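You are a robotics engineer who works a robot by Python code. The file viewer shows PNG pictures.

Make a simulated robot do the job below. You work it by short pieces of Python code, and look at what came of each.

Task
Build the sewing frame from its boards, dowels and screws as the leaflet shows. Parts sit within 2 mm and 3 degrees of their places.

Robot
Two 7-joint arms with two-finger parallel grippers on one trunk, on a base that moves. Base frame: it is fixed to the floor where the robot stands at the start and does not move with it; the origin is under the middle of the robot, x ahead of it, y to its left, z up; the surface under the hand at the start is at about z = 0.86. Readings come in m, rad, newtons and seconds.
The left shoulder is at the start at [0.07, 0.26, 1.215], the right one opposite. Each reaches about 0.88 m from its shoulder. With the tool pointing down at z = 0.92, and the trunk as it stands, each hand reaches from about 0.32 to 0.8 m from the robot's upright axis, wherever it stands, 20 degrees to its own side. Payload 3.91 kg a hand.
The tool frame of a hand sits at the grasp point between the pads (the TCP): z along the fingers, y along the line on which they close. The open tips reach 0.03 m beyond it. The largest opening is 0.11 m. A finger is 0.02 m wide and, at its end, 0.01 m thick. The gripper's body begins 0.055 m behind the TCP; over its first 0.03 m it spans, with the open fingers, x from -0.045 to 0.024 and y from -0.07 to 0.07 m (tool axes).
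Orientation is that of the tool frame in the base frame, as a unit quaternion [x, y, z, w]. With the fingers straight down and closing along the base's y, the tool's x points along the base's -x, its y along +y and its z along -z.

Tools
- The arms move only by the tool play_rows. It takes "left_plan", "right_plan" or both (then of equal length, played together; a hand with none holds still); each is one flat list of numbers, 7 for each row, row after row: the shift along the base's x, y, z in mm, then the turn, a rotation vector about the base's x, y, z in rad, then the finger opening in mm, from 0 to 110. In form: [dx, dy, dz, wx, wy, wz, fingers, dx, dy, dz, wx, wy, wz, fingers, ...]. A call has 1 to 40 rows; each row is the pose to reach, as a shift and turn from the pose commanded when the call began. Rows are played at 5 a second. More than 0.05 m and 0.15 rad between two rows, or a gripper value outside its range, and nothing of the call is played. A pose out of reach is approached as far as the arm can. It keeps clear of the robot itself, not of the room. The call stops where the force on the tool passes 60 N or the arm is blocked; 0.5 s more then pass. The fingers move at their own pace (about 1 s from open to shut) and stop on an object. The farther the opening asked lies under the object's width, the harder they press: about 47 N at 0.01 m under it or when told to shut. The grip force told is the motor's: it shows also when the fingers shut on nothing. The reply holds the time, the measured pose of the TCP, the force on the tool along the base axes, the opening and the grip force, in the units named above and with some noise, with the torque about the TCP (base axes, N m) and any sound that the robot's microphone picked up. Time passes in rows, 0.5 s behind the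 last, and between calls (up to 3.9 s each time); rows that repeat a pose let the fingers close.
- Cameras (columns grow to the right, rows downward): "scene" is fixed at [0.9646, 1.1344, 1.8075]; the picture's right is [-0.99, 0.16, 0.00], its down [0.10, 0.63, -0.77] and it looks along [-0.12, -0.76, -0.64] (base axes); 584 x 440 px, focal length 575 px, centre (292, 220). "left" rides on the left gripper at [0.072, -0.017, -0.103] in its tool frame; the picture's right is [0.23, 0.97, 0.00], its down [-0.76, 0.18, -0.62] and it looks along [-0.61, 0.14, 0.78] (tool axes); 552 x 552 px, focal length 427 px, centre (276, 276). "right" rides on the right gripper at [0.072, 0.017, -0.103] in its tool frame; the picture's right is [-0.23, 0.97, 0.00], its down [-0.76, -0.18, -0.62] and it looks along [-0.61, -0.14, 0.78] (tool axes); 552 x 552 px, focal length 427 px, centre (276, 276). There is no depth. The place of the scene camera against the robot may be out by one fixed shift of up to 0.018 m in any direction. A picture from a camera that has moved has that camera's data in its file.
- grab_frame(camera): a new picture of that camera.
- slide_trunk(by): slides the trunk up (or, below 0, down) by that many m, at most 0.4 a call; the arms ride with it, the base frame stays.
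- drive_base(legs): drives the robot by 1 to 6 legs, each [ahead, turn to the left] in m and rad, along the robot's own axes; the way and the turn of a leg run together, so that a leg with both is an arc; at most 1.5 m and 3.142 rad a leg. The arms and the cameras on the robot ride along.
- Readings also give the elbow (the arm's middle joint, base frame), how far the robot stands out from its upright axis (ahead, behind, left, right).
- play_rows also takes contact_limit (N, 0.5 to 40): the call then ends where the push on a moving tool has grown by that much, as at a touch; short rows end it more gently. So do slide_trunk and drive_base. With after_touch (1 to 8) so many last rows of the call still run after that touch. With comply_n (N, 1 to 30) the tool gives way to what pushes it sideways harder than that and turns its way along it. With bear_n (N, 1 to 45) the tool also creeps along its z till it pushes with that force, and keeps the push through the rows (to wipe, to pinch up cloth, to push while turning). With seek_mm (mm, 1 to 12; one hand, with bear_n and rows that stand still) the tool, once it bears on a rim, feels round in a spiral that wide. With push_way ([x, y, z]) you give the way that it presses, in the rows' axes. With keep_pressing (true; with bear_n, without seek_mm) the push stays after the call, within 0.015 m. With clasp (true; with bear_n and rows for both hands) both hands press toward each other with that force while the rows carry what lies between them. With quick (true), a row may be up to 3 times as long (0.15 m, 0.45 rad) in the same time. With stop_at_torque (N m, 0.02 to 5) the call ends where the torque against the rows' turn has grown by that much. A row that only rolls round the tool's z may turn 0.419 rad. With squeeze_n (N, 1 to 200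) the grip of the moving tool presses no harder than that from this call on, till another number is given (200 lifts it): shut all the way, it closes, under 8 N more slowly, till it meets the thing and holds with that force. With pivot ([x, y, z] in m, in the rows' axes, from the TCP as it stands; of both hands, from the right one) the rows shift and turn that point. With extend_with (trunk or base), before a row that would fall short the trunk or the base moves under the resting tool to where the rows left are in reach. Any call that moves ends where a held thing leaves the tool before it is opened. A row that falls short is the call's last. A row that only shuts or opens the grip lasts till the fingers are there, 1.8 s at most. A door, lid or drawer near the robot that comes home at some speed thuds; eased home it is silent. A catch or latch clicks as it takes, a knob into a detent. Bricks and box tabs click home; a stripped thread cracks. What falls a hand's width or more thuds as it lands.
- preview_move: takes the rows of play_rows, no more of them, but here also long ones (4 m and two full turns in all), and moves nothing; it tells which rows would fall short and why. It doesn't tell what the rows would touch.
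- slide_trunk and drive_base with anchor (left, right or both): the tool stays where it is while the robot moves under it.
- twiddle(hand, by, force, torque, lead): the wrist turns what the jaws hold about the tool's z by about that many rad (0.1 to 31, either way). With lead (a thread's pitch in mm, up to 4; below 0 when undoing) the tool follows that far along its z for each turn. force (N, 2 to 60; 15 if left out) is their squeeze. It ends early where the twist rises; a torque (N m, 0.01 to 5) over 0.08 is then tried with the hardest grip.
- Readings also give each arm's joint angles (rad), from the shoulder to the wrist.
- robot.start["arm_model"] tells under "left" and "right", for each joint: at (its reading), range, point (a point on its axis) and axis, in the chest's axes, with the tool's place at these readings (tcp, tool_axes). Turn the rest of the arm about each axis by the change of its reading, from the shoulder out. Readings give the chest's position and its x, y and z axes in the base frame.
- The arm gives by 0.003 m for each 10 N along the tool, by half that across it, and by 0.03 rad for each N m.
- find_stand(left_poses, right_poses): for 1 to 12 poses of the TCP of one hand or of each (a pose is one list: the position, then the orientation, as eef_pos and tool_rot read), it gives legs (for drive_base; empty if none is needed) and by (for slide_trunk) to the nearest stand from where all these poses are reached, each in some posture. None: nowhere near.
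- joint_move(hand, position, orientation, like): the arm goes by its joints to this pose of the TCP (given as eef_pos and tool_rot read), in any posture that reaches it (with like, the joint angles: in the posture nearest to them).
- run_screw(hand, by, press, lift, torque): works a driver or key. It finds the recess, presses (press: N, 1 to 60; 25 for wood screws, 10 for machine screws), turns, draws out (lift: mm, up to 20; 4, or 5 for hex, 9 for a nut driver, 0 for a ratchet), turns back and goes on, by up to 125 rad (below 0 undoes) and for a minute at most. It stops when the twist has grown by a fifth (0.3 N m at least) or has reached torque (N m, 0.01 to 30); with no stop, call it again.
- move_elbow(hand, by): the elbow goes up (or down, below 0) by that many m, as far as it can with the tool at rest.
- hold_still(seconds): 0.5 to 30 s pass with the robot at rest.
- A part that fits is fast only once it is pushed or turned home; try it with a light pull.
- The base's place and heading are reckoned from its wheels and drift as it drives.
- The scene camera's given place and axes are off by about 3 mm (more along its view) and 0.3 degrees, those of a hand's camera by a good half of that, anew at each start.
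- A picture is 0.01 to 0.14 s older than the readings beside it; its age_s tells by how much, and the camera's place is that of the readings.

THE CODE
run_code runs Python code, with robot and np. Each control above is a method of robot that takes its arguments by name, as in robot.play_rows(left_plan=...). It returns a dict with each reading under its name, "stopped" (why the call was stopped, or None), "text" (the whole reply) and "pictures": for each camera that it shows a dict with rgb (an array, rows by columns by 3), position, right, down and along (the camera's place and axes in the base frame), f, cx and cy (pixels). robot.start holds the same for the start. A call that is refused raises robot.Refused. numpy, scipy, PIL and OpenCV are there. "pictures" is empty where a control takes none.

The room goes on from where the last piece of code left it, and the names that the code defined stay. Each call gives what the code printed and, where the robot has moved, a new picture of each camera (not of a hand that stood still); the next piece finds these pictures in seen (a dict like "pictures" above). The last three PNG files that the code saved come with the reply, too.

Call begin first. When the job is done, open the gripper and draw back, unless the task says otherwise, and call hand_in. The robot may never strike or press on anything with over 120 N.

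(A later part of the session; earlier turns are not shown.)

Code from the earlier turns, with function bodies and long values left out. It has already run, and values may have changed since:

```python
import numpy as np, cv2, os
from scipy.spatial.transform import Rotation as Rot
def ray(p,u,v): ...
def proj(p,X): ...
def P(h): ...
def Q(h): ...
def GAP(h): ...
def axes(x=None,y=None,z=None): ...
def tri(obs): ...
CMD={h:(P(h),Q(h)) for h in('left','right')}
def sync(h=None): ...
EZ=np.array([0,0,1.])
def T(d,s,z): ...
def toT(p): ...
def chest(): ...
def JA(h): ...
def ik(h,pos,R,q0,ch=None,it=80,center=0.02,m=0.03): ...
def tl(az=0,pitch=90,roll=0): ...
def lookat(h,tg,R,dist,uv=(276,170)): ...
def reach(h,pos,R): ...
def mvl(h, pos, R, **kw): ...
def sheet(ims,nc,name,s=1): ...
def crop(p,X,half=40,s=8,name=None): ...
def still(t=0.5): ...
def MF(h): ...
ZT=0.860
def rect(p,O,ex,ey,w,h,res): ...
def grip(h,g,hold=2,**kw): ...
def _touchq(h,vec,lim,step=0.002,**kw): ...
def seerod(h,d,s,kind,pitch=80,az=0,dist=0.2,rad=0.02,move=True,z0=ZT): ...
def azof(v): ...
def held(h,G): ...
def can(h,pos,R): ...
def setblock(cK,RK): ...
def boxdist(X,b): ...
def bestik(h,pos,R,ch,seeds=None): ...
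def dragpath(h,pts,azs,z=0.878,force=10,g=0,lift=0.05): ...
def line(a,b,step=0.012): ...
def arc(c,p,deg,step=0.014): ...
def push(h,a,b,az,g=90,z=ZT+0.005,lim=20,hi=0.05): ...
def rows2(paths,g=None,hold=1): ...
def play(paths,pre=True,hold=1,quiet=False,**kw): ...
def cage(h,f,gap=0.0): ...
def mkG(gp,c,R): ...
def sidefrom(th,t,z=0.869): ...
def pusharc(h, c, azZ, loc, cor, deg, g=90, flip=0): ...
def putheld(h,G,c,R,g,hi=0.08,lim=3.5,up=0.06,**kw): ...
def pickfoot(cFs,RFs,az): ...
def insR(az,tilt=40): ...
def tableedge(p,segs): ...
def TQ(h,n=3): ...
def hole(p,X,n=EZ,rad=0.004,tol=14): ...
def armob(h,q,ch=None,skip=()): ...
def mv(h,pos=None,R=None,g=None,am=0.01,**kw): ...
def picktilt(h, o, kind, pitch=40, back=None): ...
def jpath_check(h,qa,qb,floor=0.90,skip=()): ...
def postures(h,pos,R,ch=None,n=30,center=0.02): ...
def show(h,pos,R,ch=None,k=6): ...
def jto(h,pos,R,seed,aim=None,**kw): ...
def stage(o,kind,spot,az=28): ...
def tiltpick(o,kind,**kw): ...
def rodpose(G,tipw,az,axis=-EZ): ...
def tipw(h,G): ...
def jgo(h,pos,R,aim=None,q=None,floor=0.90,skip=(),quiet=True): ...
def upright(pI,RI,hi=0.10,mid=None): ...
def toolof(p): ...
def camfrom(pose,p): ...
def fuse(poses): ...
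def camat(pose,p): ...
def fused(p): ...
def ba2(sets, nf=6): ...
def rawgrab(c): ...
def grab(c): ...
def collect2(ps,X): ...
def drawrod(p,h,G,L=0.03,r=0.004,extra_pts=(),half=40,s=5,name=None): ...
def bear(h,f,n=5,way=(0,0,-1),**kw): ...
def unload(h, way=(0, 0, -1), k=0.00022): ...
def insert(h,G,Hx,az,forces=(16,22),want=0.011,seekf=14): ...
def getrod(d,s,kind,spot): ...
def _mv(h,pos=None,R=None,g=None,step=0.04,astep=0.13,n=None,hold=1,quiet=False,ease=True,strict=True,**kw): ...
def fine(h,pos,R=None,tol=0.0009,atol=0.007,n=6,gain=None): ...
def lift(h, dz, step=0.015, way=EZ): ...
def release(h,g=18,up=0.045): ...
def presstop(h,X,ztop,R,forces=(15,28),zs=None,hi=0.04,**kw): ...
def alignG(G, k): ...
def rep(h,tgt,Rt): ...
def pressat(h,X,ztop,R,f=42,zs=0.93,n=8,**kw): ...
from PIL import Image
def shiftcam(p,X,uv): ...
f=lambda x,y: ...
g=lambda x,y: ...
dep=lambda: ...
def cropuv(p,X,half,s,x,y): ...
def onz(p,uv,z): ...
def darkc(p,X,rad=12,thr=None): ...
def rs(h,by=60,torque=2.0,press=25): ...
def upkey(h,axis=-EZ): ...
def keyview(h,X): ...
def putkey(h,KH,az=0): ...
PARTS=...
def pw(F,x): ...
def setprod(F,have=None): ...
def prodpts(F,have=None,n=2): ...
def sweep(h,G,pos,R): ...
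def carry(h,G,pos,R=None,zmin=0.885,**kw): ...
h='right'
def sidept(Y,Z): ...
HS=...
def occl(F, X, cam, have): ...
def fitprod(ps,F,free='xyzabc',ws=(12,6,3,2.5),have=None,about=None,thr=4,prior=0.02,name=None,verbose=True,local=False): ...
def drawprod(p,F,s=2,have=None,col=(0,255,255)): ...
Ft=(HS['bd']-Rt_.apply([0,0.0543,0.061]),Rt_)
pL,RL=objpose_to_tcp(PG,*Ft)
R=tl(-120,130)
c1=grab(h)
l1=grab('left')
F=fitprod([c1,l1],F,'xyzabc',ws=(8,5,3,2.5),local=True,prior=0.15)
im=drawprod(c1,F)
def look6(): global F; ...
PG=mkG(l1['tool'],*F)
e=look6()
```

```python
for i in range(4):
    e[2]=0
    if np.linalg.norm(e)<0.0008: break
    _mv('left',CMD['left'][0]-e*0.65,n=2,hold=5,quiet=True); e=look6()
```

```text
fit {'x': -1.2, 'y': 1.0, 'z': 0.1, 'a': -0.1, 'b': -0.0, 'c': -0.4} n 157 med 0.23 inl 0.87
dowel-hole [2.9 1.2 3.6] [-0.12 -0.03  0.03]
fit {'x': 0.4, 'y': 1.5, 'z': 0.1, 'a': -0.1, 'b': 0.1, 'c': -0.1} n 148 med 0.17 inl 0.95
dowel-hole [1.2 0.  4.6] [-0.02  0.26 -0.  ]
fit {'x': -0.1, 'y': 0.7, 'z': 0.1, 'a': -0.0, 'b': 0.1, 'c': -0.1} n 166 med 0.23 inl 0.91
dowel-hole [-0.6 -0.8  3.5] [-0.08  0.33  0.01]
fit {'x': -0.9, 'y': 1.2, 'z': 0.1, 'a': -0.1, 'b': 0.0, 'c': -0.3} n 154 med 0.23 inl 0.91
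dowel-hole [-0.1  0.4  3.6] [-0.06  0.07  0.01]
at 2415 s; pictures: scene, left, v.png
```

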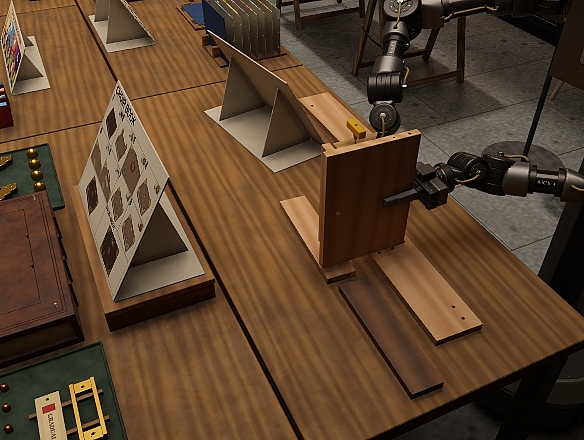

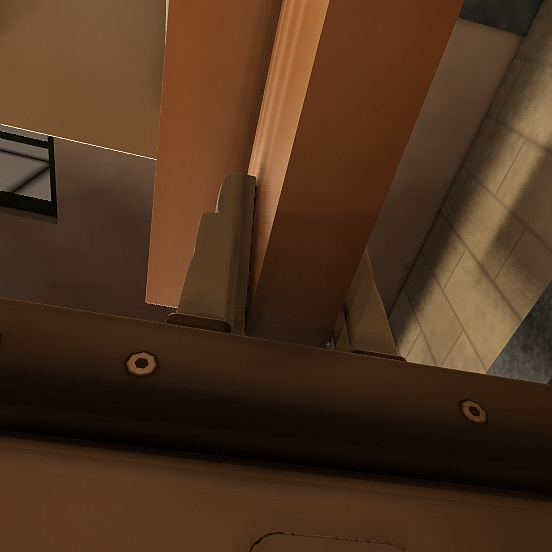

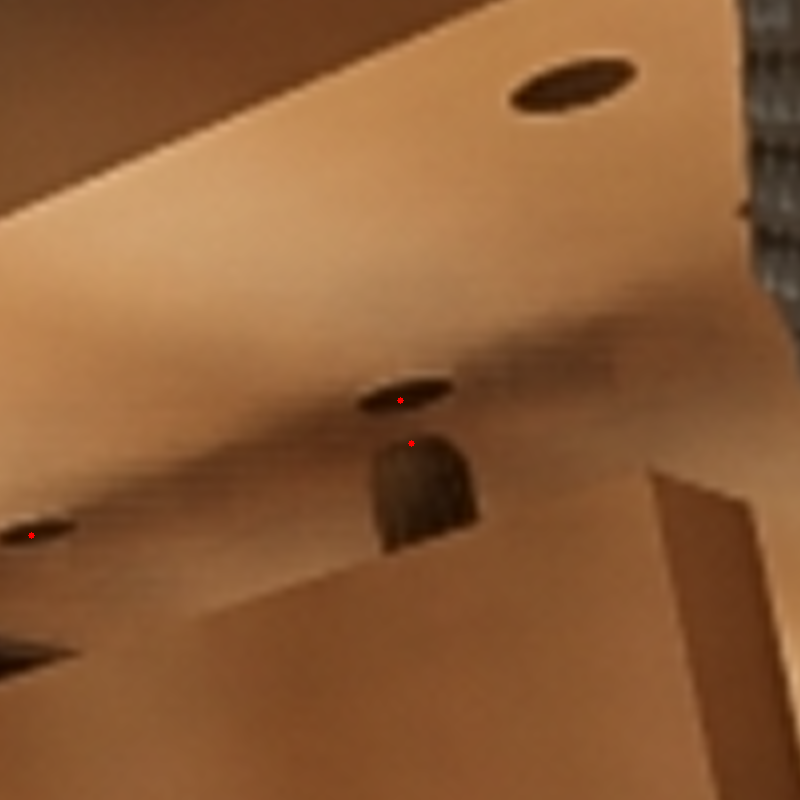

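```python
r=_touchq('left',[0,0,-0.014],8,step=0.001); still(); print(MF('left'),r['stopped']); e=look6()
```

```text
[ 0.1   1.01 -3.67] stopped in row 14 (left hand): the force on the tool changed by as much as was asked; the commanded pose now lies on the row's line, as far along as the tool got
fit {'x': 0.3, 'y': 0.0, 'z': 0.0, 'a': -0.0, 'b': 0.0, 'c': 0.1} n 139 med 0.16 inl 0.91
dowel-hole [-2.4  1.1 -6.6] [ 0.1   0.29 -0.02]
at 2420 s; pictures: scene, left, v.png
```

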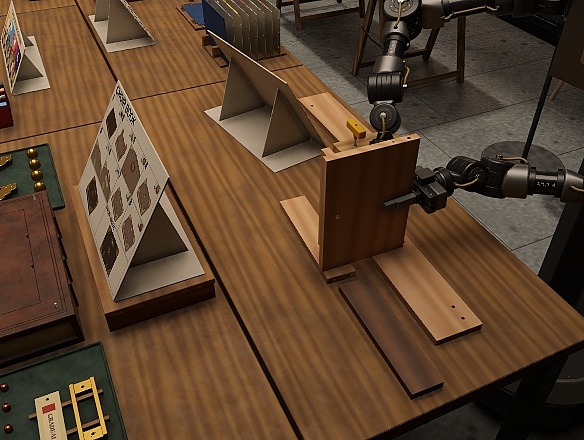

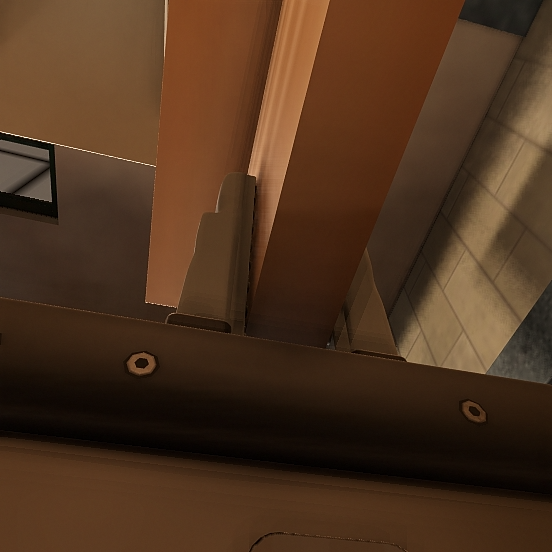

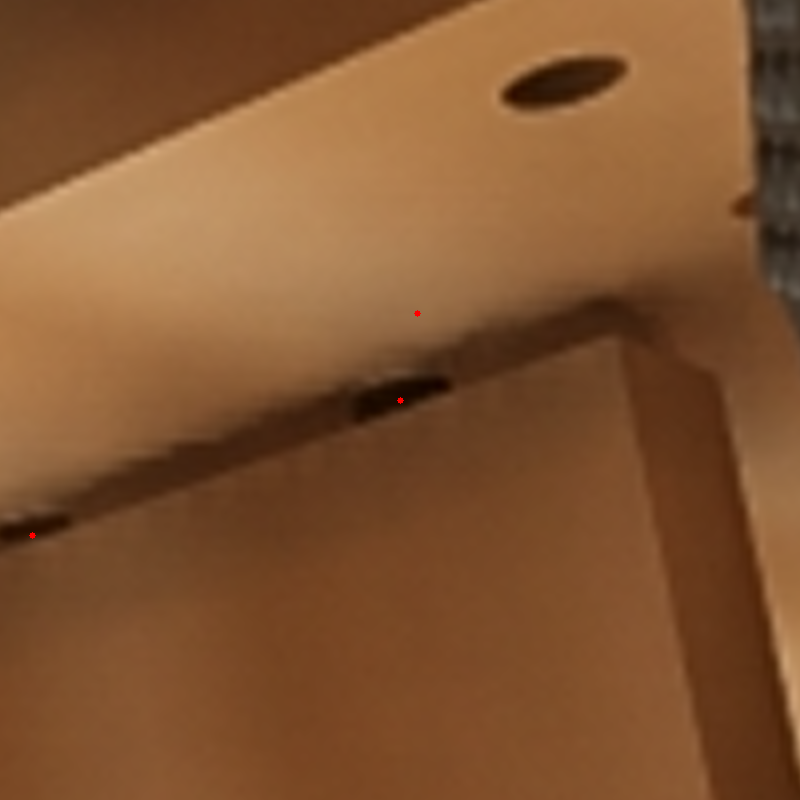

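```python
for f in(18,30):
    r=bear('left',f,8); print(MF('left'),toT(P('left')),r['left_wrist_torque']); e=look6()
```

```text
[-0.23  1.8   5.37] [0.5853 0.0624 1.0253] [0.0, 0.85, -0.01]
fit {'x': -1.3, 'y': 1.9, 'z': 0.1, 'a': -0.1, 'b': 0.2, 'c': 0.1} n 167 med 0.20 inl 0.88
dowel-hole [  0.7   0.5 -11.1] [0.19 0.03 0.01]
[-0.72  4.14 18.66] [0.5844 0.0616 1.0248] [0.12, 1.07, 0.01]
fit {'x': -0.7, 'y': 0.6, 'z': 0.1, 'a': -0.1, 'b': 0.0, 'c': 0.1} n 168 med 0.29 inl 0.96
dowel-hole [ -0.2   0.3 -11. ] [ 0.12 -0.2  -0.01]
at 2426 s; pictures: scene, left, v.png
```

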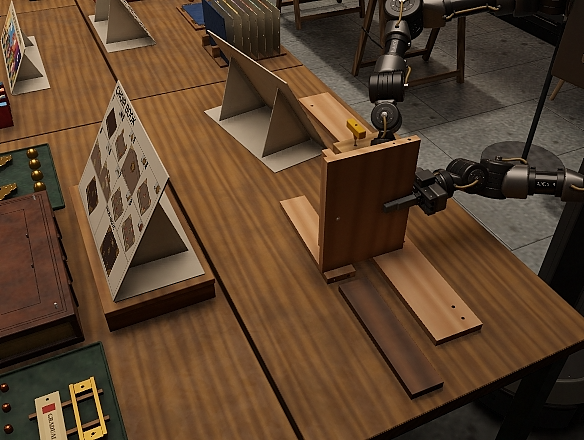

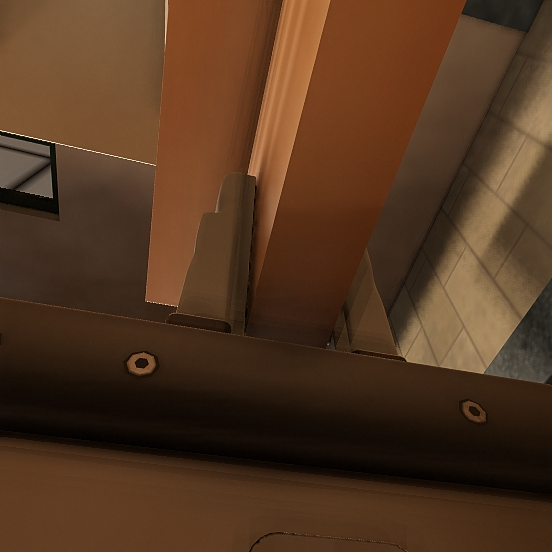

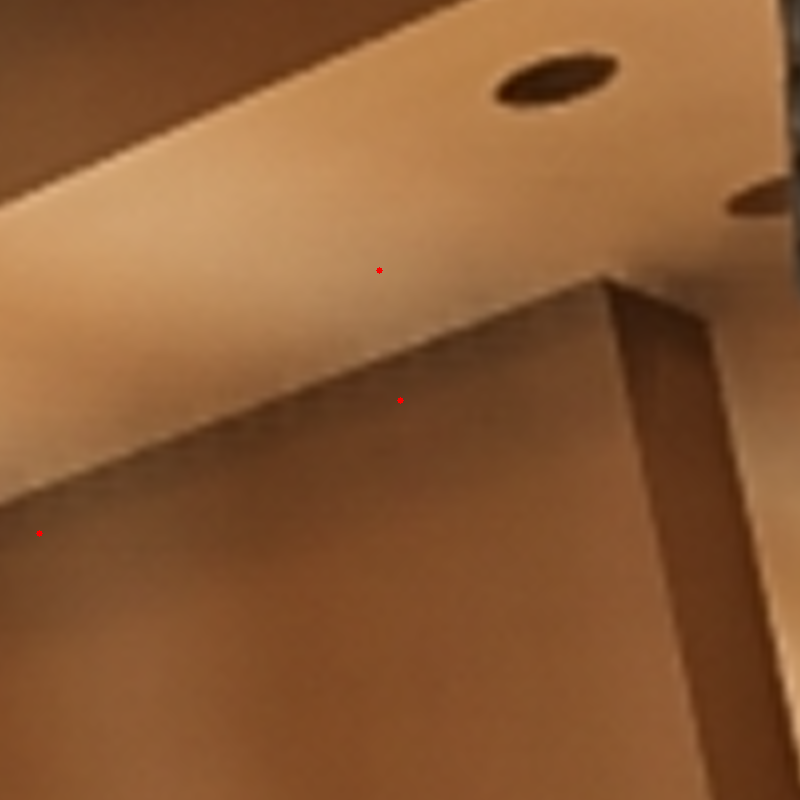

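```python
HAVE=['bed','foot','lside']
F=fitprod([grab('right')],F,'xyc',ws=(4,3,2.5),prior=0.2,name='v.png'); F=(np.r_[F[0][:2],0.878],F[1]); setprod(F)
_mv('left',CMD['left'][0]+EZ*0.004,n=2,hold=3,quiet=True,strict=False); still(); print(MF('left'))
grip('left',26,hold=1); grip('left',45,hold=1); still(); sync('left'); print(MF('left'),GAP('left'))
Rn=Rot.from_matrix(np.c_[-EZ,np.cross(F[1].apply([0,1,0]),-EZ),F[1].apply([0,1,0])]); yb=F[1].apply([0,1,0]); yb[2]=0; yb/=np.linalg.norm(yb); Rn=axes(z=yb,x=-EZ)
print(np.degrees((Rn*tl(0,0,-180).inv()).as_rotvec()))
pn=pw(F,(0.15,0.0323+0.050,0.061))
mv('left',pn,Rn,skip='all',quiet=True,hold=3,step=0.006); print(fine('left',pn,Rn,tol=0.001,n=4),MF('left'))
```

```text
fit {'x': 0.0, 'y': 0.4, 'c': -0.3} n 140 med 0.13 inl 0.97
[-0.7   4.26 11.55]
[-0.32 -0.13  0.32] 0.0448
[-0.     -0.     -0.4489]
[-0.4 -0.8 -0. ] [ 0.01  0.16 -0.08]
at 2438 s; pictures: scene, left, v.png
```

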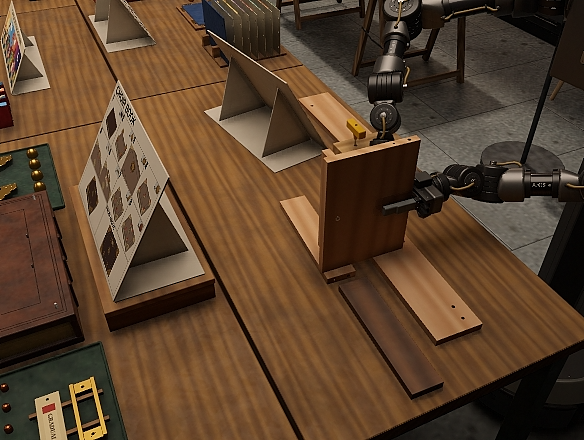

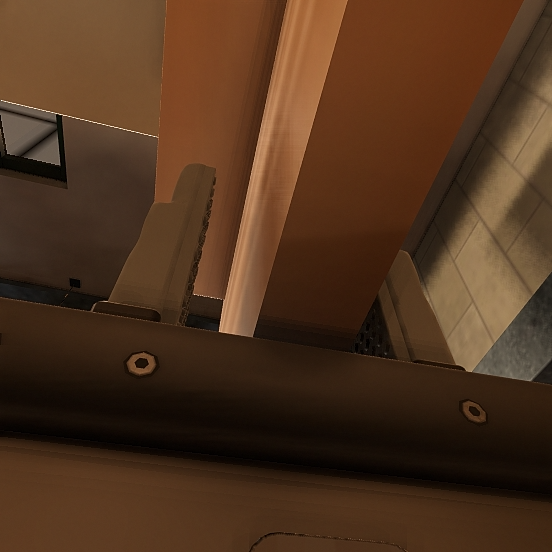

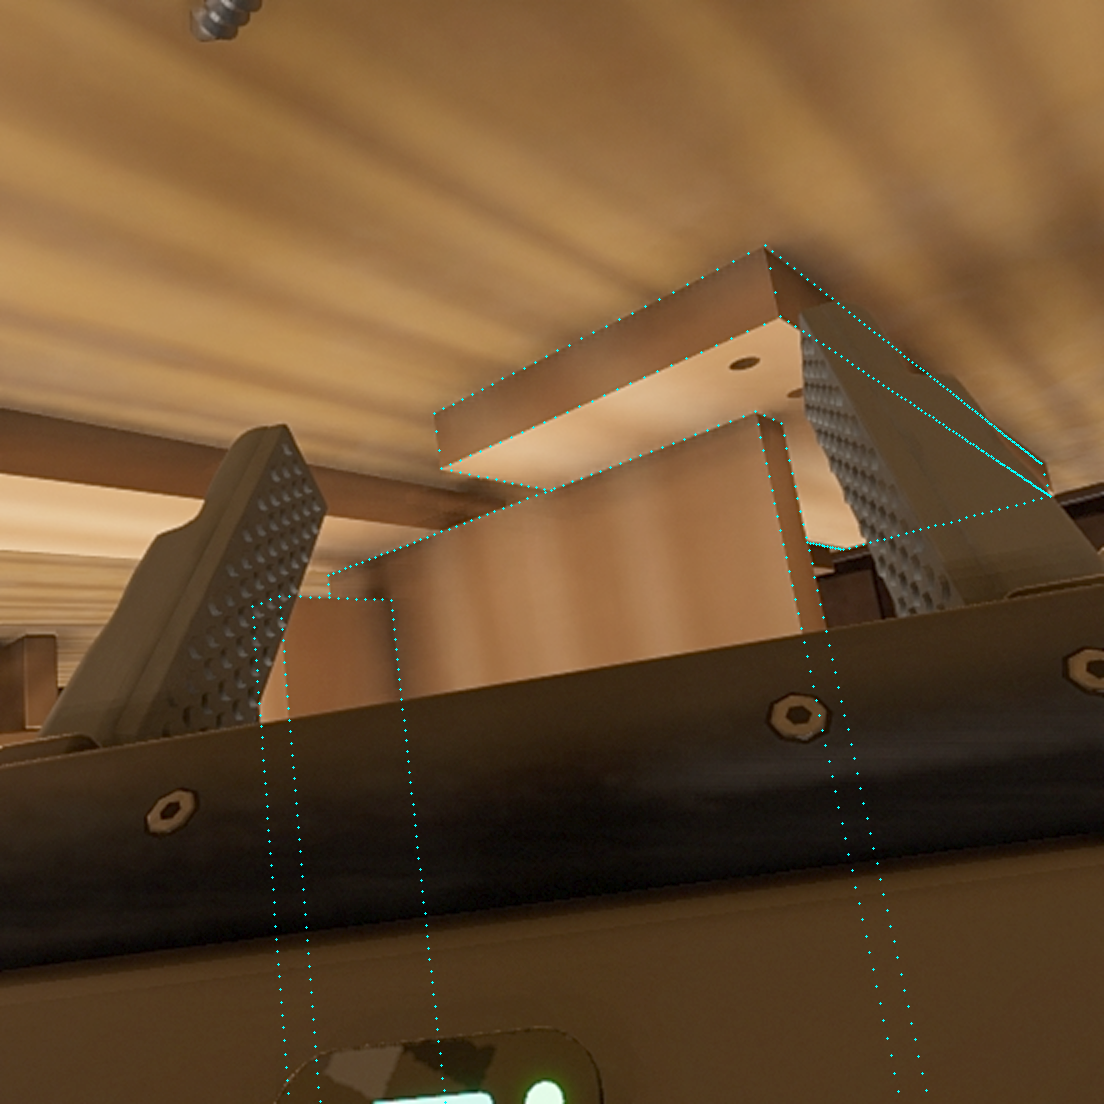

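```python
ch0=chest(); print(ch0)
```

```text
(array([-0.1307, -0.0013,  1.3191]), array([[ 0.895 , -0.4461,  0.0003],
       [ 0.4461,  0.895 , -0.0001],
       [-0.0002,  0.0002,  1.    ]]))
at 2438 s; pictures: none, as the robot has not moved
```

```python
for z in(1.32,1.38,1.42):
    ch=(np.r_[ch0[0][:2],z],ch0[1]); print('trunk',z)
    for pos in[T(0.35,0.147,1.335),T(0.37,0.06,1.335)]:
        print(' right',toT(pos)); show('right',pos,tl(30,90),ch,k=2)
    for az,s in((-25,0.15),(-20,0.08)):
        q,e=ik('left',T(0.345,s,1.011),tl(az,0,0),[0.148,0.436,-0.871,2.19,0.269,-0.464,-2.857],ch); print(' left',az,s,q.round(2),round(e,4),armob('left',q,ch,skip=tuple(PARTS)))
```

```text
trunk 1.32
 right [0.35  0.147 1.335]
   [ 2.48 -0.14 -2.09  1.4  -1.07  0.99 -0.35] 0.26 [ 0.21 -0.08  1.6 ] (0.354, 'bed')
 right [0.37  0.06  1.335]
   [ 2.49  0.07 -2.1   1.59 -1.11  0.91 -0.42] 0.36 [ 0.23 -0.16  1.61] (0.338, 'bed')
 left -25 0.15 [ 0.36  0.48 -1.27  2.01  0.6  -0.35 -2.79] 0.0 (0.151, 'table')
 left -20 0.08 [ 0.44  0.26 -1.5   1.91  0.95 -0.44 -2.96] 0.0 (0.155, 'table')
trunk 1.38
 right [0.35  0.147 1.335]
   [ 2.35 -0.11 -2.03  1.5  -1.07  0.81 -0.27] 0.29 [ 0.25 -0.09  1.63] (0.354, 'bed')
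 right [0.37  0.06  1.335]
   [ 2.37  0.11 -2.05  1.69 -1.09  0.74 -0.33] 0.38 [ 0.26 -0.17  1.64] (0.338, 'bed')
 left -25 0.15 [ 0.36  0.46 -1.36  1.82  0.66 -0.19 -2.72] 0.0 (0.151, 'table')
 left -20 0.08 [ 0.4   0.25 -1.53  1.72  0.92 -0.29 -2.83] 0.0 (0.155, 'table')
trunk 1.42
 right [0.35  0.147 1.335]
   [ 2.27 -0.1  -2.01  1.55 -1.07  0.7  -0.23] 0.3 [ 0.27 -0.09  1.65] (0.354, 'bed')
 right [0.37  0.06  1.335]
   [ 2.28  0.12 -2.04  1.74 -1.08  0.63 -0.29] 0.38 [ 0.29 -0.17  1.66] (0.338, 'bed')
 left -25 0.15 [ 0.35  0.43 -1.4   1.68  0.7  -0.09 -2.66] 0.0 (0.151, 'table')
 left -20 0.08 [ 0.37  0.23 -1.53  1.58  0.91 -0.19 -2.75] 0.0 (0.155, 'table')
at 2438 s; pictures: none, as the robot has not moved
```

```python
mv('left',pn-yb*0.13,skip='all',quiet=True); mv('left',T(0.38,0.30,1.06),tl(-5,0,-180),skip=tuple(PARTS),quiet=True)
mv(h,T(0.47,-0.09,1.08),quiet=True); mv(h,T(0.44,-0.09,1.08),tl(-40,95),quiet=True)
mvl(h,T(0.44,-0.09,1.06),tl(0,75),quiet=True)
o=seerod('right',0.512,-0.119,'screw',pitch=75,dist=0.22,rad=0.013); assert o['score']>18
o=stage(o,'screw',(0.38,-0.054)); assert o['score']>18
pz=grab(h); Image.fromarray(rect(pz,T(o['d'],o['s'],ZT+0.004)) if False else o['vis']).save('v.png')
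```

```text
{'d': 0.5094, 's': -0.1218, 'a': 0.0, 'score': 27.5, 'z': 0.86, 'w': (3.9, 2.2, 50.4)}
pick: err [1.6 0.1 0.4] tip z 0.8604 gap 0.0054 0.0054
place: gap 0.0054 tip z 0.8594
{'d': 0.3792, 's': -0.055, 'a': 27.0, 'score': 26.7, 'z': 0.86, 'w': (3.7, 2.2, 50.6)}
at 2471 s; pictures: scene, right, left, v.png
```

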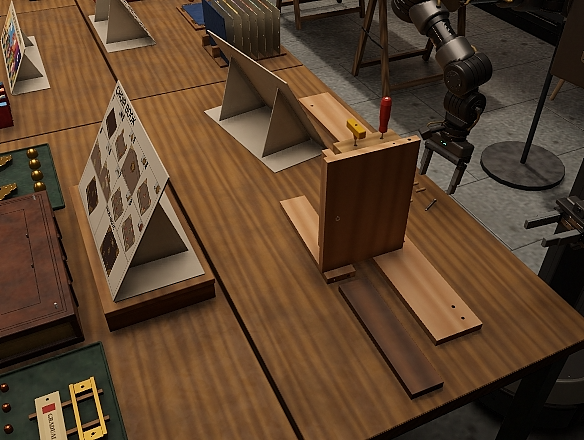

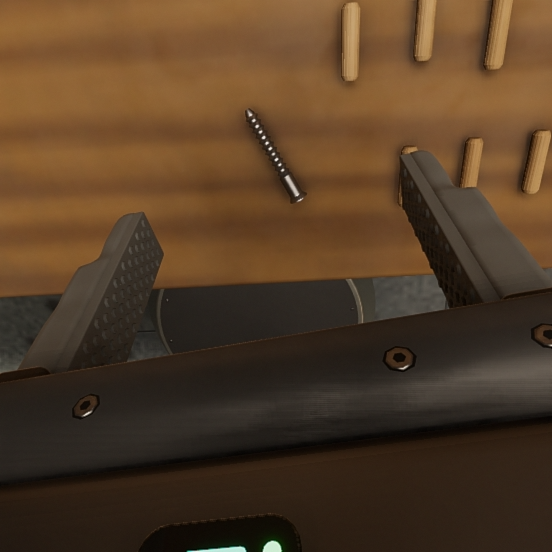

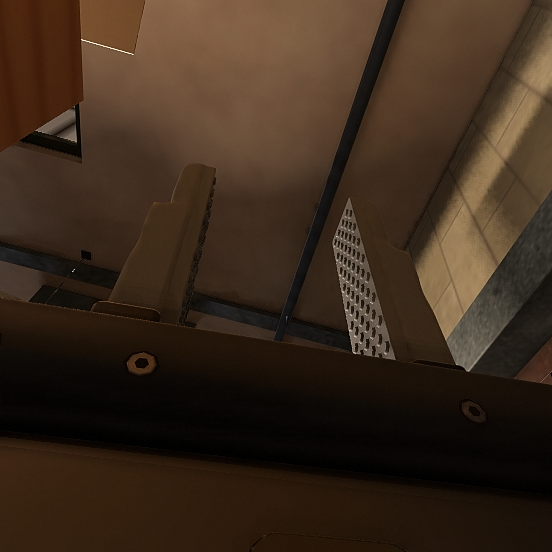

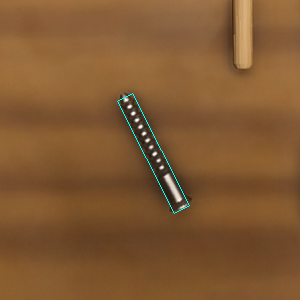

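```python
G=tiltpick(o,'screw'); mv('right',T(0.385,-0.05,1.03),quiet=True,hold=3)
Xs=P(h)+Q(h).apply([0.003,0,0.04]); R=tl(-22,0,-90); pos=lookat('left',Xs,R,0.30,(276,120)); print(toT(pos),reach('left',pos,R))
mv('left',pos,R,g=100,quiet=True,hold=3); pl=grab('left'); pr=grab('right')
sheet([drawrod(pr,'right',G,r=0.0035,half=60,s=5),drawrod(pl,'right',G,r=0.0035,half=75,s=4,extra_pts=[tipw(h,G)-Q(h).apply(G[1])*0.05])],2,'v.png')
```

```text
lateral -0.1 tip z 0.8598 0.8603 gap 0.0052 tip [17.3  0.  57. ] [0.643 0.    0.765]
[0.2538 0.0518 1.0034] True
at 2495 s; pictures: scene, right, left, v.png
```

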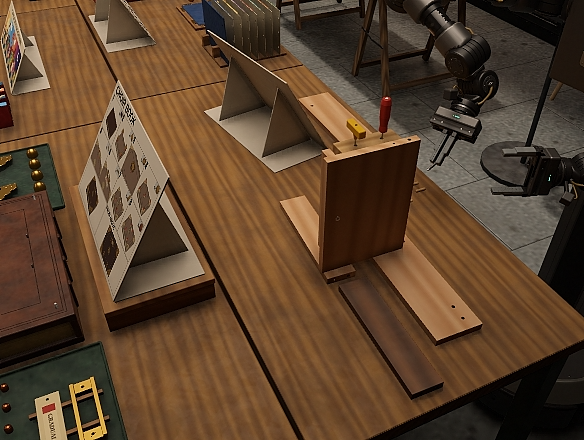

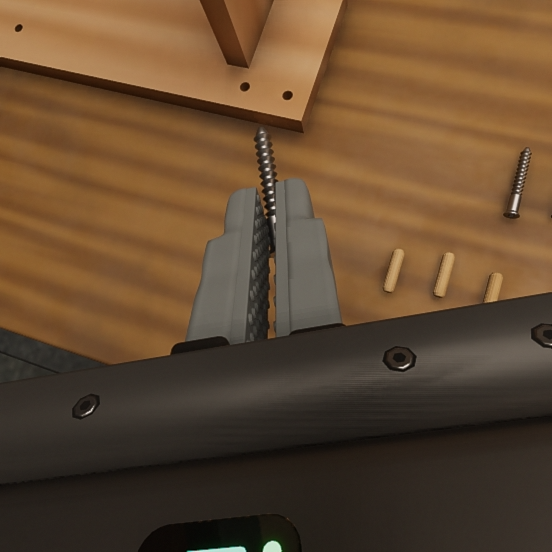

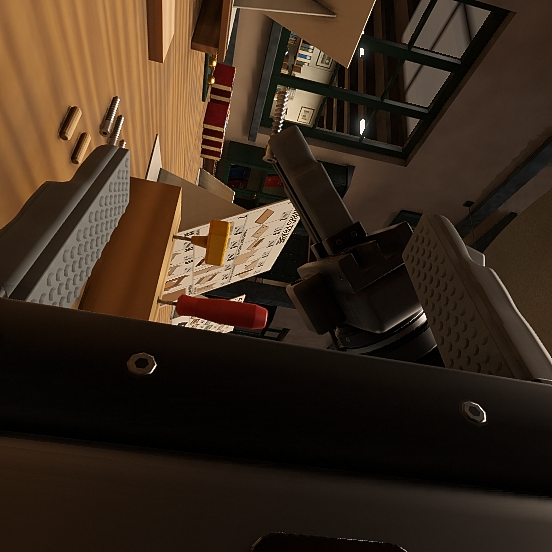

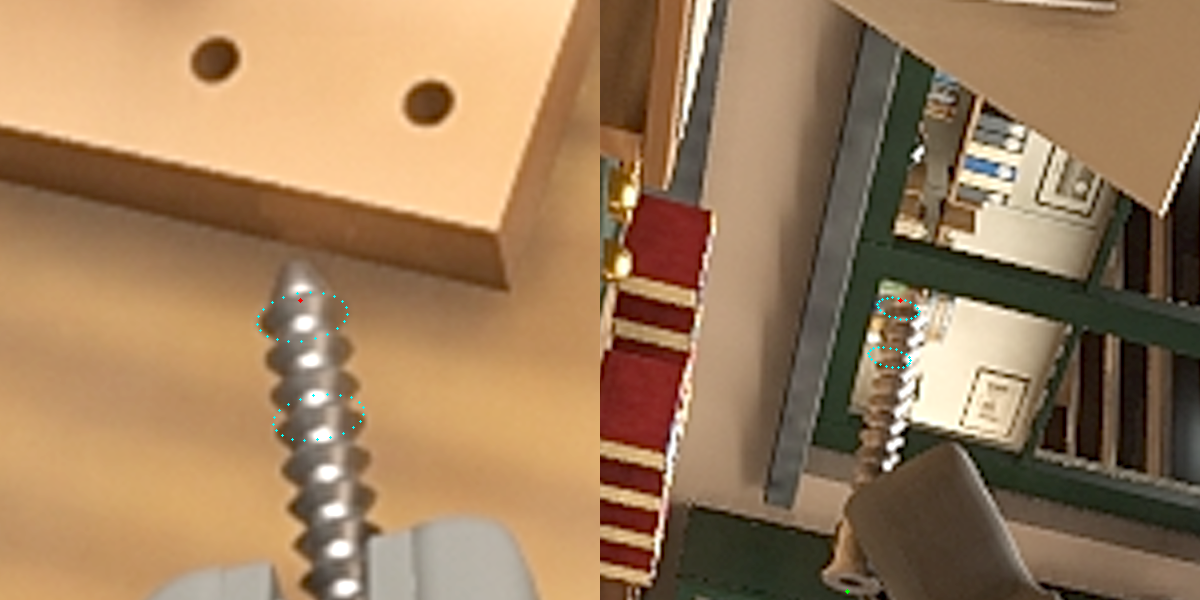

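```python
def onplane(p,uv,tp,Rt):
    o_,d_=ray(p,*uv); ot=Rt.inv().apply(o_-tp); dt=Rt.inv().apply(d_); return ot+dt*(-ot[1]/dt[1])
Xt=tipw(h,G); tp,Rt=P(h),Q(h)
hd=onplane(pl,cropuv(pl,Xt,75,4,251,580),tp,Rt); tpt=onplane(pl,cropuv(pl,Xt,75,4,312,283),tp,Rt); print(hd*1000,tpt*1000,np.linalg.norm(tpt-hd))
Xt2=pr['tool'][0]+pr['tool'][1].apply(G[0]); X,e=tri([(pr,*cropuv(pr,Xt2,60,5,296,262)),(pl,*cropuv(pl,Xt,75,4,312,283))]); print(Rt.inv().apply(X-tp)*1000,e)
a=(tpt-hd)/np.linalg.norm(tpt-hd); G=(0.5*(tpt+Rt.inv().apply(X-tp)),a); print(G,np.degrees(np.arctan2(a[0],a[2])))
mv('left',T(0.33,0.26,1.06),tl(-10,0,-135),g=45,quiet=True); mv('left',T(0.38,0.26,1.06),tl(-5,0,-179.9),quiet=True)
mv('right',T(0.42,-0.13,1.15),tl(30,50,90),quiet=True); mv('right',T(0.40,-0.27,1.30),tl(20,55,100),quiet=True); print(JA('right'))
```

```text
[-13.4909   0.      20.0109] [20.5492  0.     58.5285] 0.05140368251202284
[20.0159  0.1052 58.352 ] [0.55, 0.55]
(array([0.0203, 0.0001, 0.0584]), array([0.6622, 0.    , 0.7493])) 41.46886985489872
[ 2.649  1.187 -2.058  2.265 -1.342  0.148  1.098]
at 2505 s; pictures: scene, right, left
```

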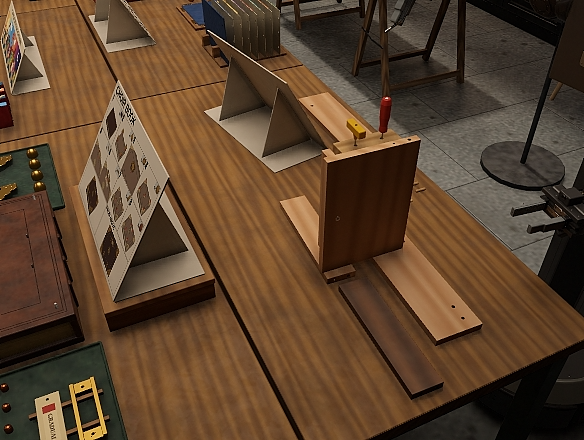

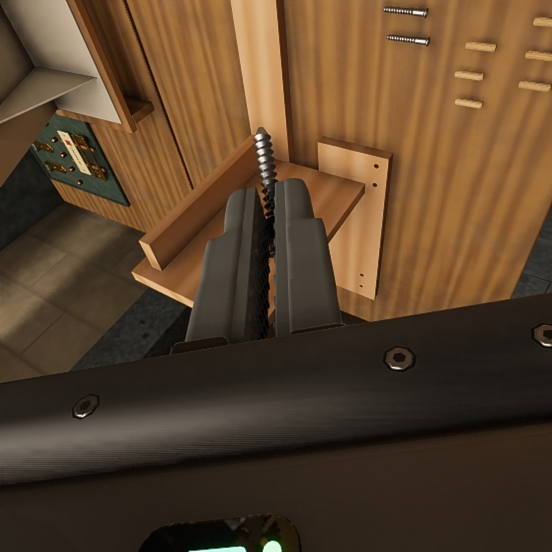

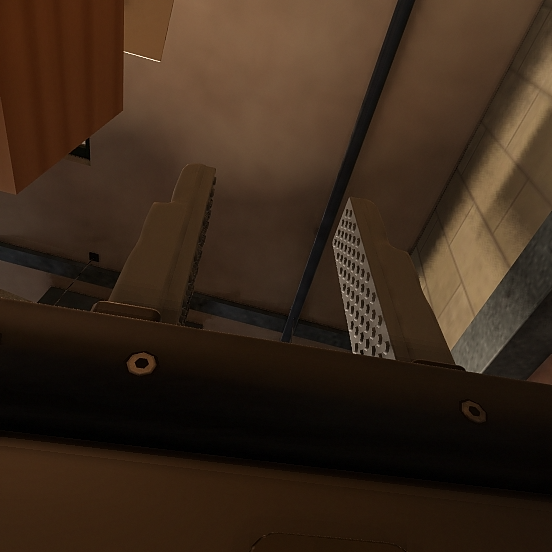

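```python
mv('left',pn-yb*0.13,Rn,quiet=True,hold=3); l1=grab('left')
F1=fitprod([l1,grab('right')],F,'xyc',ws=(6,4,2.5),prior=0.2)
print(toT(F1[0]-F[0])*1000)
mv('left',pn-yb*0.02,Rn,skip='all',quiet=True,step=0.02,hold=2); mv('left',pn,Rn,skip='all',quiet=True,step=0.008,hold=3); print(fine('left',pn,Rn,tol=0.001,n=4),MF('left'))
grip('left',28,hold=1); grip('left',0,hold=4); still(); print(GAP('left'),MF('left'))
l1=grab('left'); r0=grab('right'); PG=mkG(l1['tool'],*F)
_mv('left',CMD['left'][0]+EZ*0.012,n=6,hold=3,quiet=True); still(); print(MF('left'),toT(P('left')-pn)*1000)
r1=grab('right'); ps=grab('scene')
Image.fromarray(drawprod(r1,held('left',PG))).save('v.png'); Image.fromarray(ps['rgb'][110:360,290:540]).resize((1000,1000),Image.LANCZOS).save('v2.png')
```

```text
fit {'x': 1.0, 'y': 0.9, 'c': 0.4} n 310 med 0.31 inl 0.81
[1.6227 0.0713 0.    ]
[ 0.   0.9 -0.1] [ 0.35 -0.07 -0.13]
0.0177 [-1.09 -0.94 -2.08]
[ -0.09   0.02 -14.25] [2.1229 0.5553 7.9871]
at 2525 s; pictures: scene, left, v.png, v2.png
```

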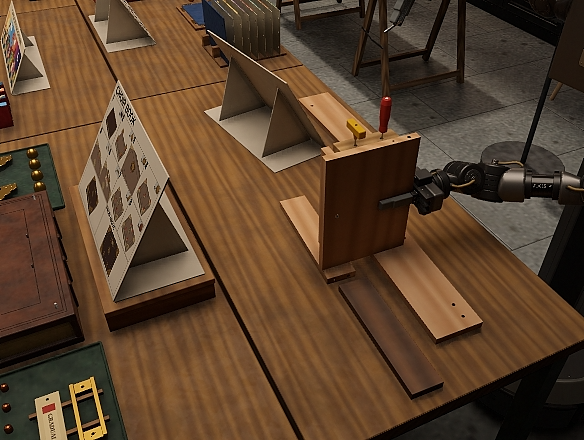

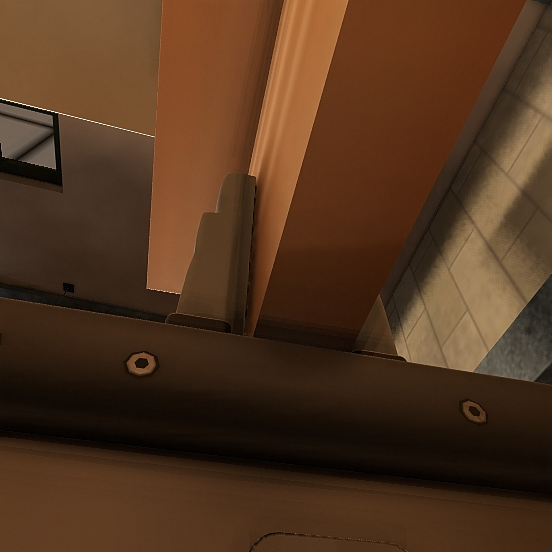

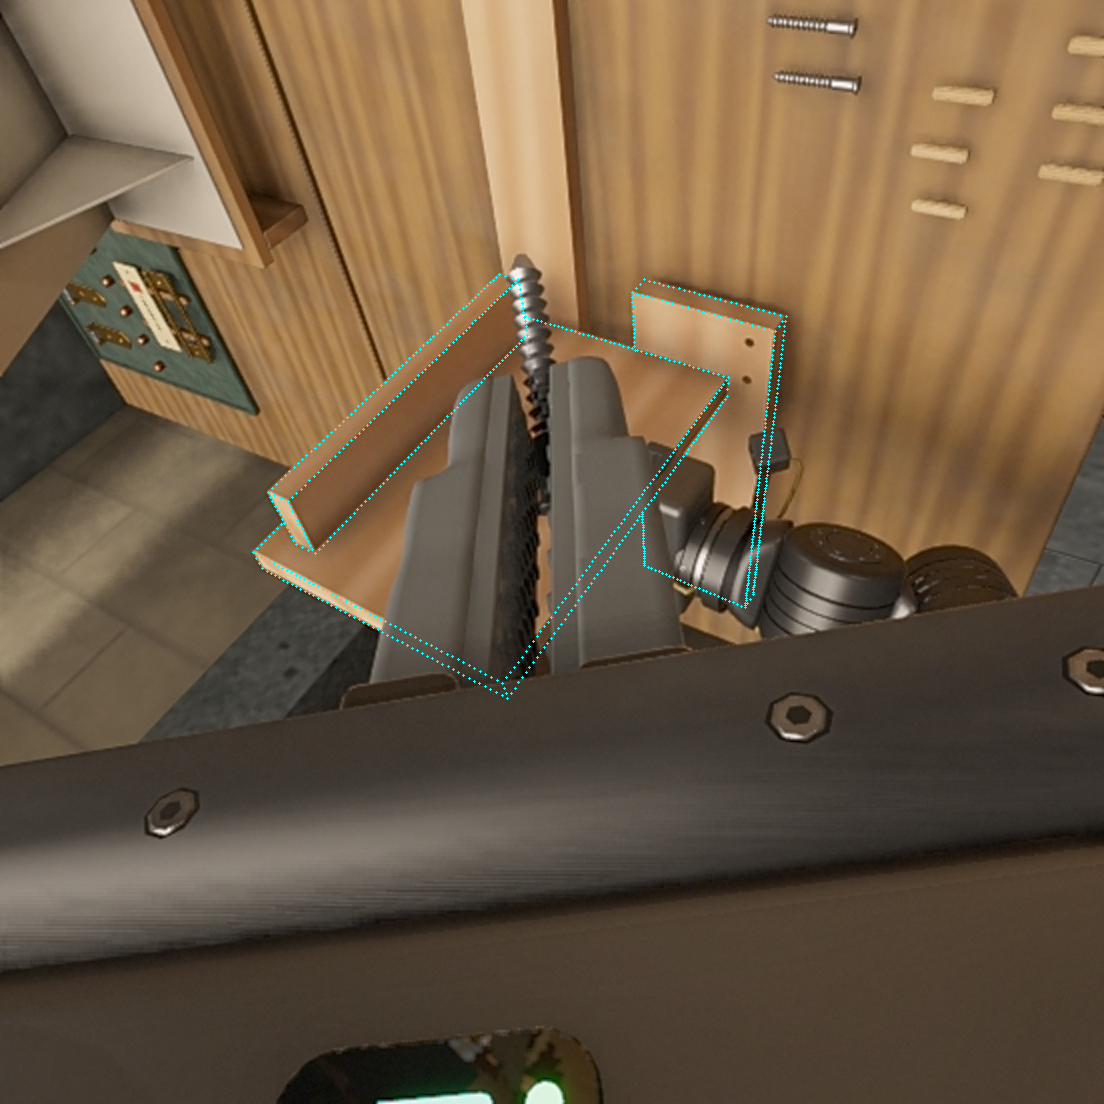

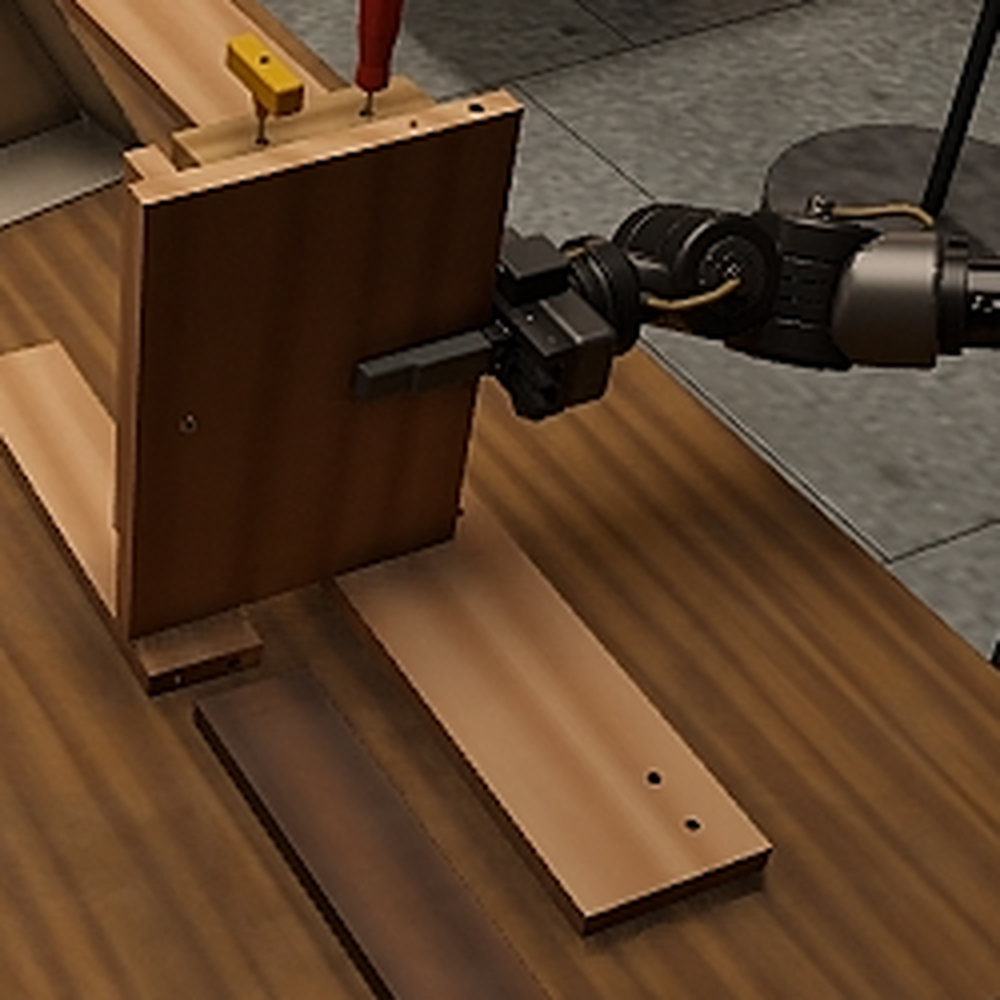

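```python
print(carry('left',PG,CMD['left'][0]+EZ*0.045,zmin=0.86,step=0.015))
print(carry('left',PG,T(0.40,0.15,1.085),tl(-8,0,-179.9),step=0.02))
print(carry('left',PG,T(0.36,0.16,1.085),tl(-15,0,-90),astep=0.06,hold=2)); still(); print(MF('left'),JA('left'))
r1=grab('right'); l1=grab('left'); sheet([drawprod(p,held('left',PG),s=1.5) for p in(r1,l1)],2,'v.png')
print(sweep('left',PG,T(0.345,0.15,1.07),tl(-25,0,0)),can('left',T(0.345,0.15,1.07),tl(-25,0,0)))
```

```text
{'z0': np.float64(0.868), 'zmin': np.float64(0.871), 'z1': np.float64(0.913), 'hand': np.float64(0.336), 'arm': np.float64(0.429), 'ob': np.float64(0.256)}
{'z0': np.float64(0.913), 'zmin': np.float64(0.914), 'z1': np.float64(0.917), 'hand': np.float64(0.336), 'arm': np.float64(0.424), 'ob': np.float64(0.256)}
{'z0': np.float64(0.917), 'zmin': np.float64(0.905), 'z1': np.float64(1.023), 'hand': np.float64(0.283), 'arm': np.float64(0.382), 'ob': np.float64(0.239)}
[  0.07   0.12 -14.19] [ 0.579  0.398 -1.48   2.189  1.072 -0.663 -1.496]
{'z0': np.float64(1.024), 'zmin': np.float64(0.919), 'z1': np.float64(0.919), 'hand': np.float64(0.187), 'arm': np.float64(0.225), 'ob': np.float64(0.23)} (True, 'every row is in reach')
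at 2538 s; pictures: scene, left, v.png
```

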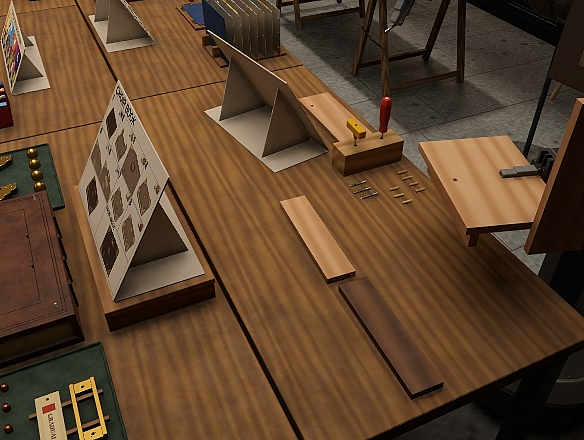

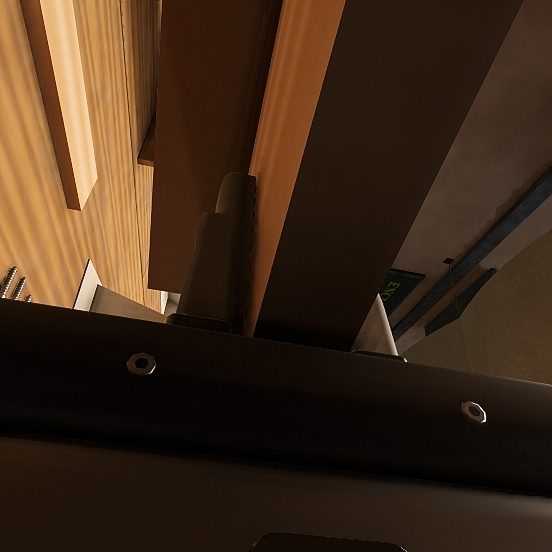

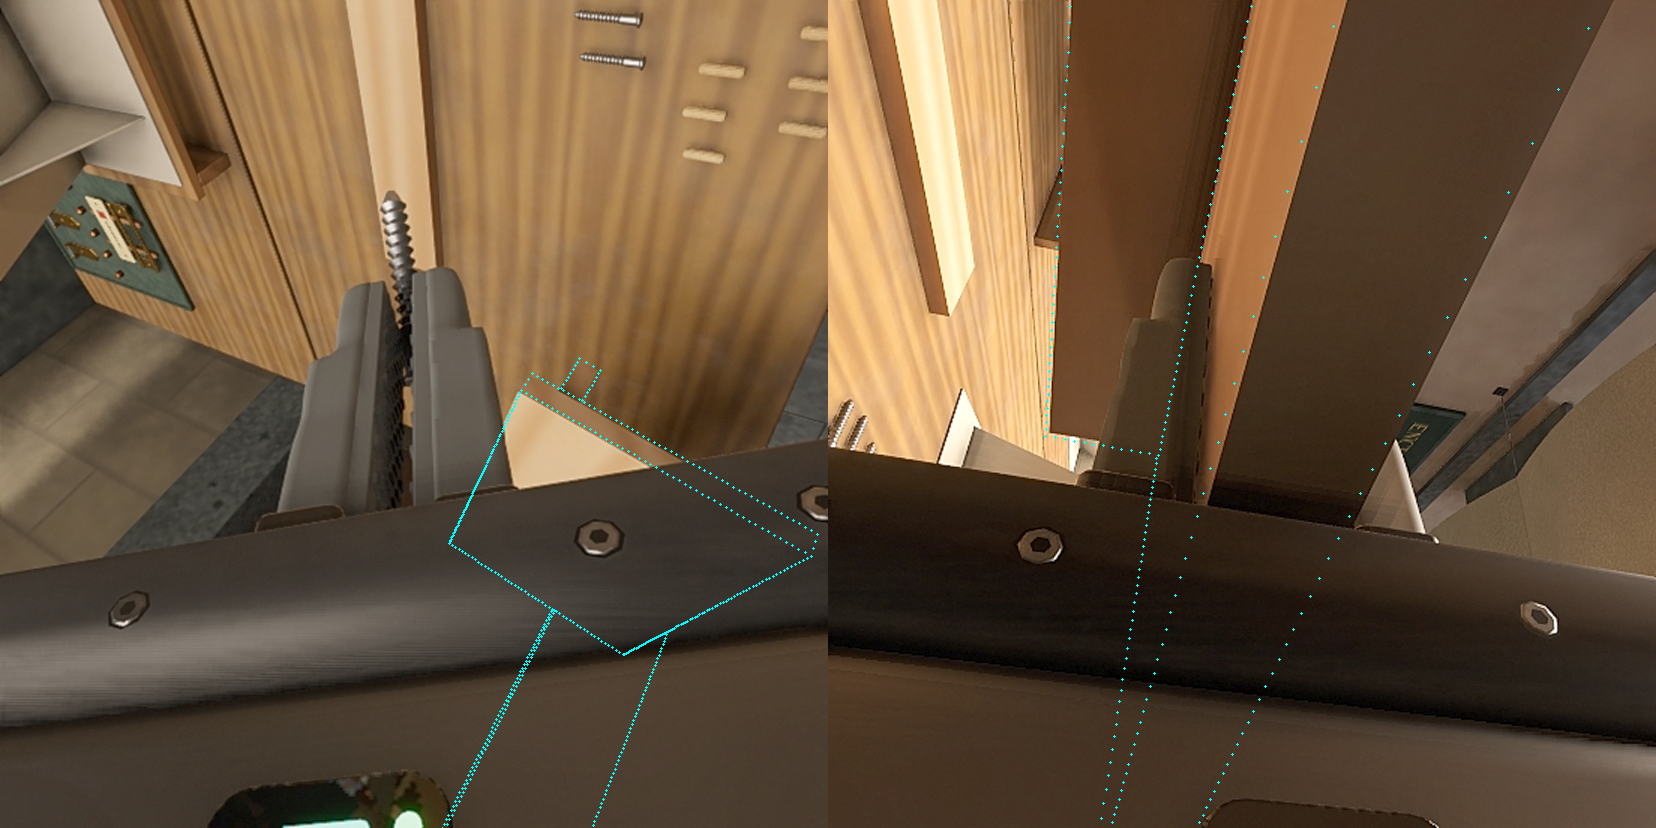

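```python
print(carry('left',PG,T(0.365,0.13,1.06),tl(-24,0,0),astep=0.06,hold=2)); still(); print(MF('left'),JA('left'))
carry('left',PG,T(0.365,0.13,1.025),hold=3,zmin=0.865)
r=_touchq('left',[0,0,-0.022],6,step=0.0015); still(); print(MF('left'),toT(P('left')),r['left_wrist_torque'])
r1=grab('right'); l1=grab('left'); sheet([drawprod(p,held('left',PG),s=1.5) for p in(r1,l1)],2,'v.png')
```

```text
{'z0': np.float64(1.024), 'zmin': np.float64(0.909), 'z1': np.float64(0.909), 'hand': np.float64(0.166), 'arm': np.float64(0.215), 'ob': np.float64(0.221)}
[ -0.32  -0.01 -14.22] [ 0.74   0.442 -1.676  2.075  0.953 -0.59  -2.759]
[ -0.24  -0.42 -10.51] [0.3661 0.1301 1.0103] [0.31, -0.06, 0.01]
at 2551 s; pictures: scene, left, v.png
```

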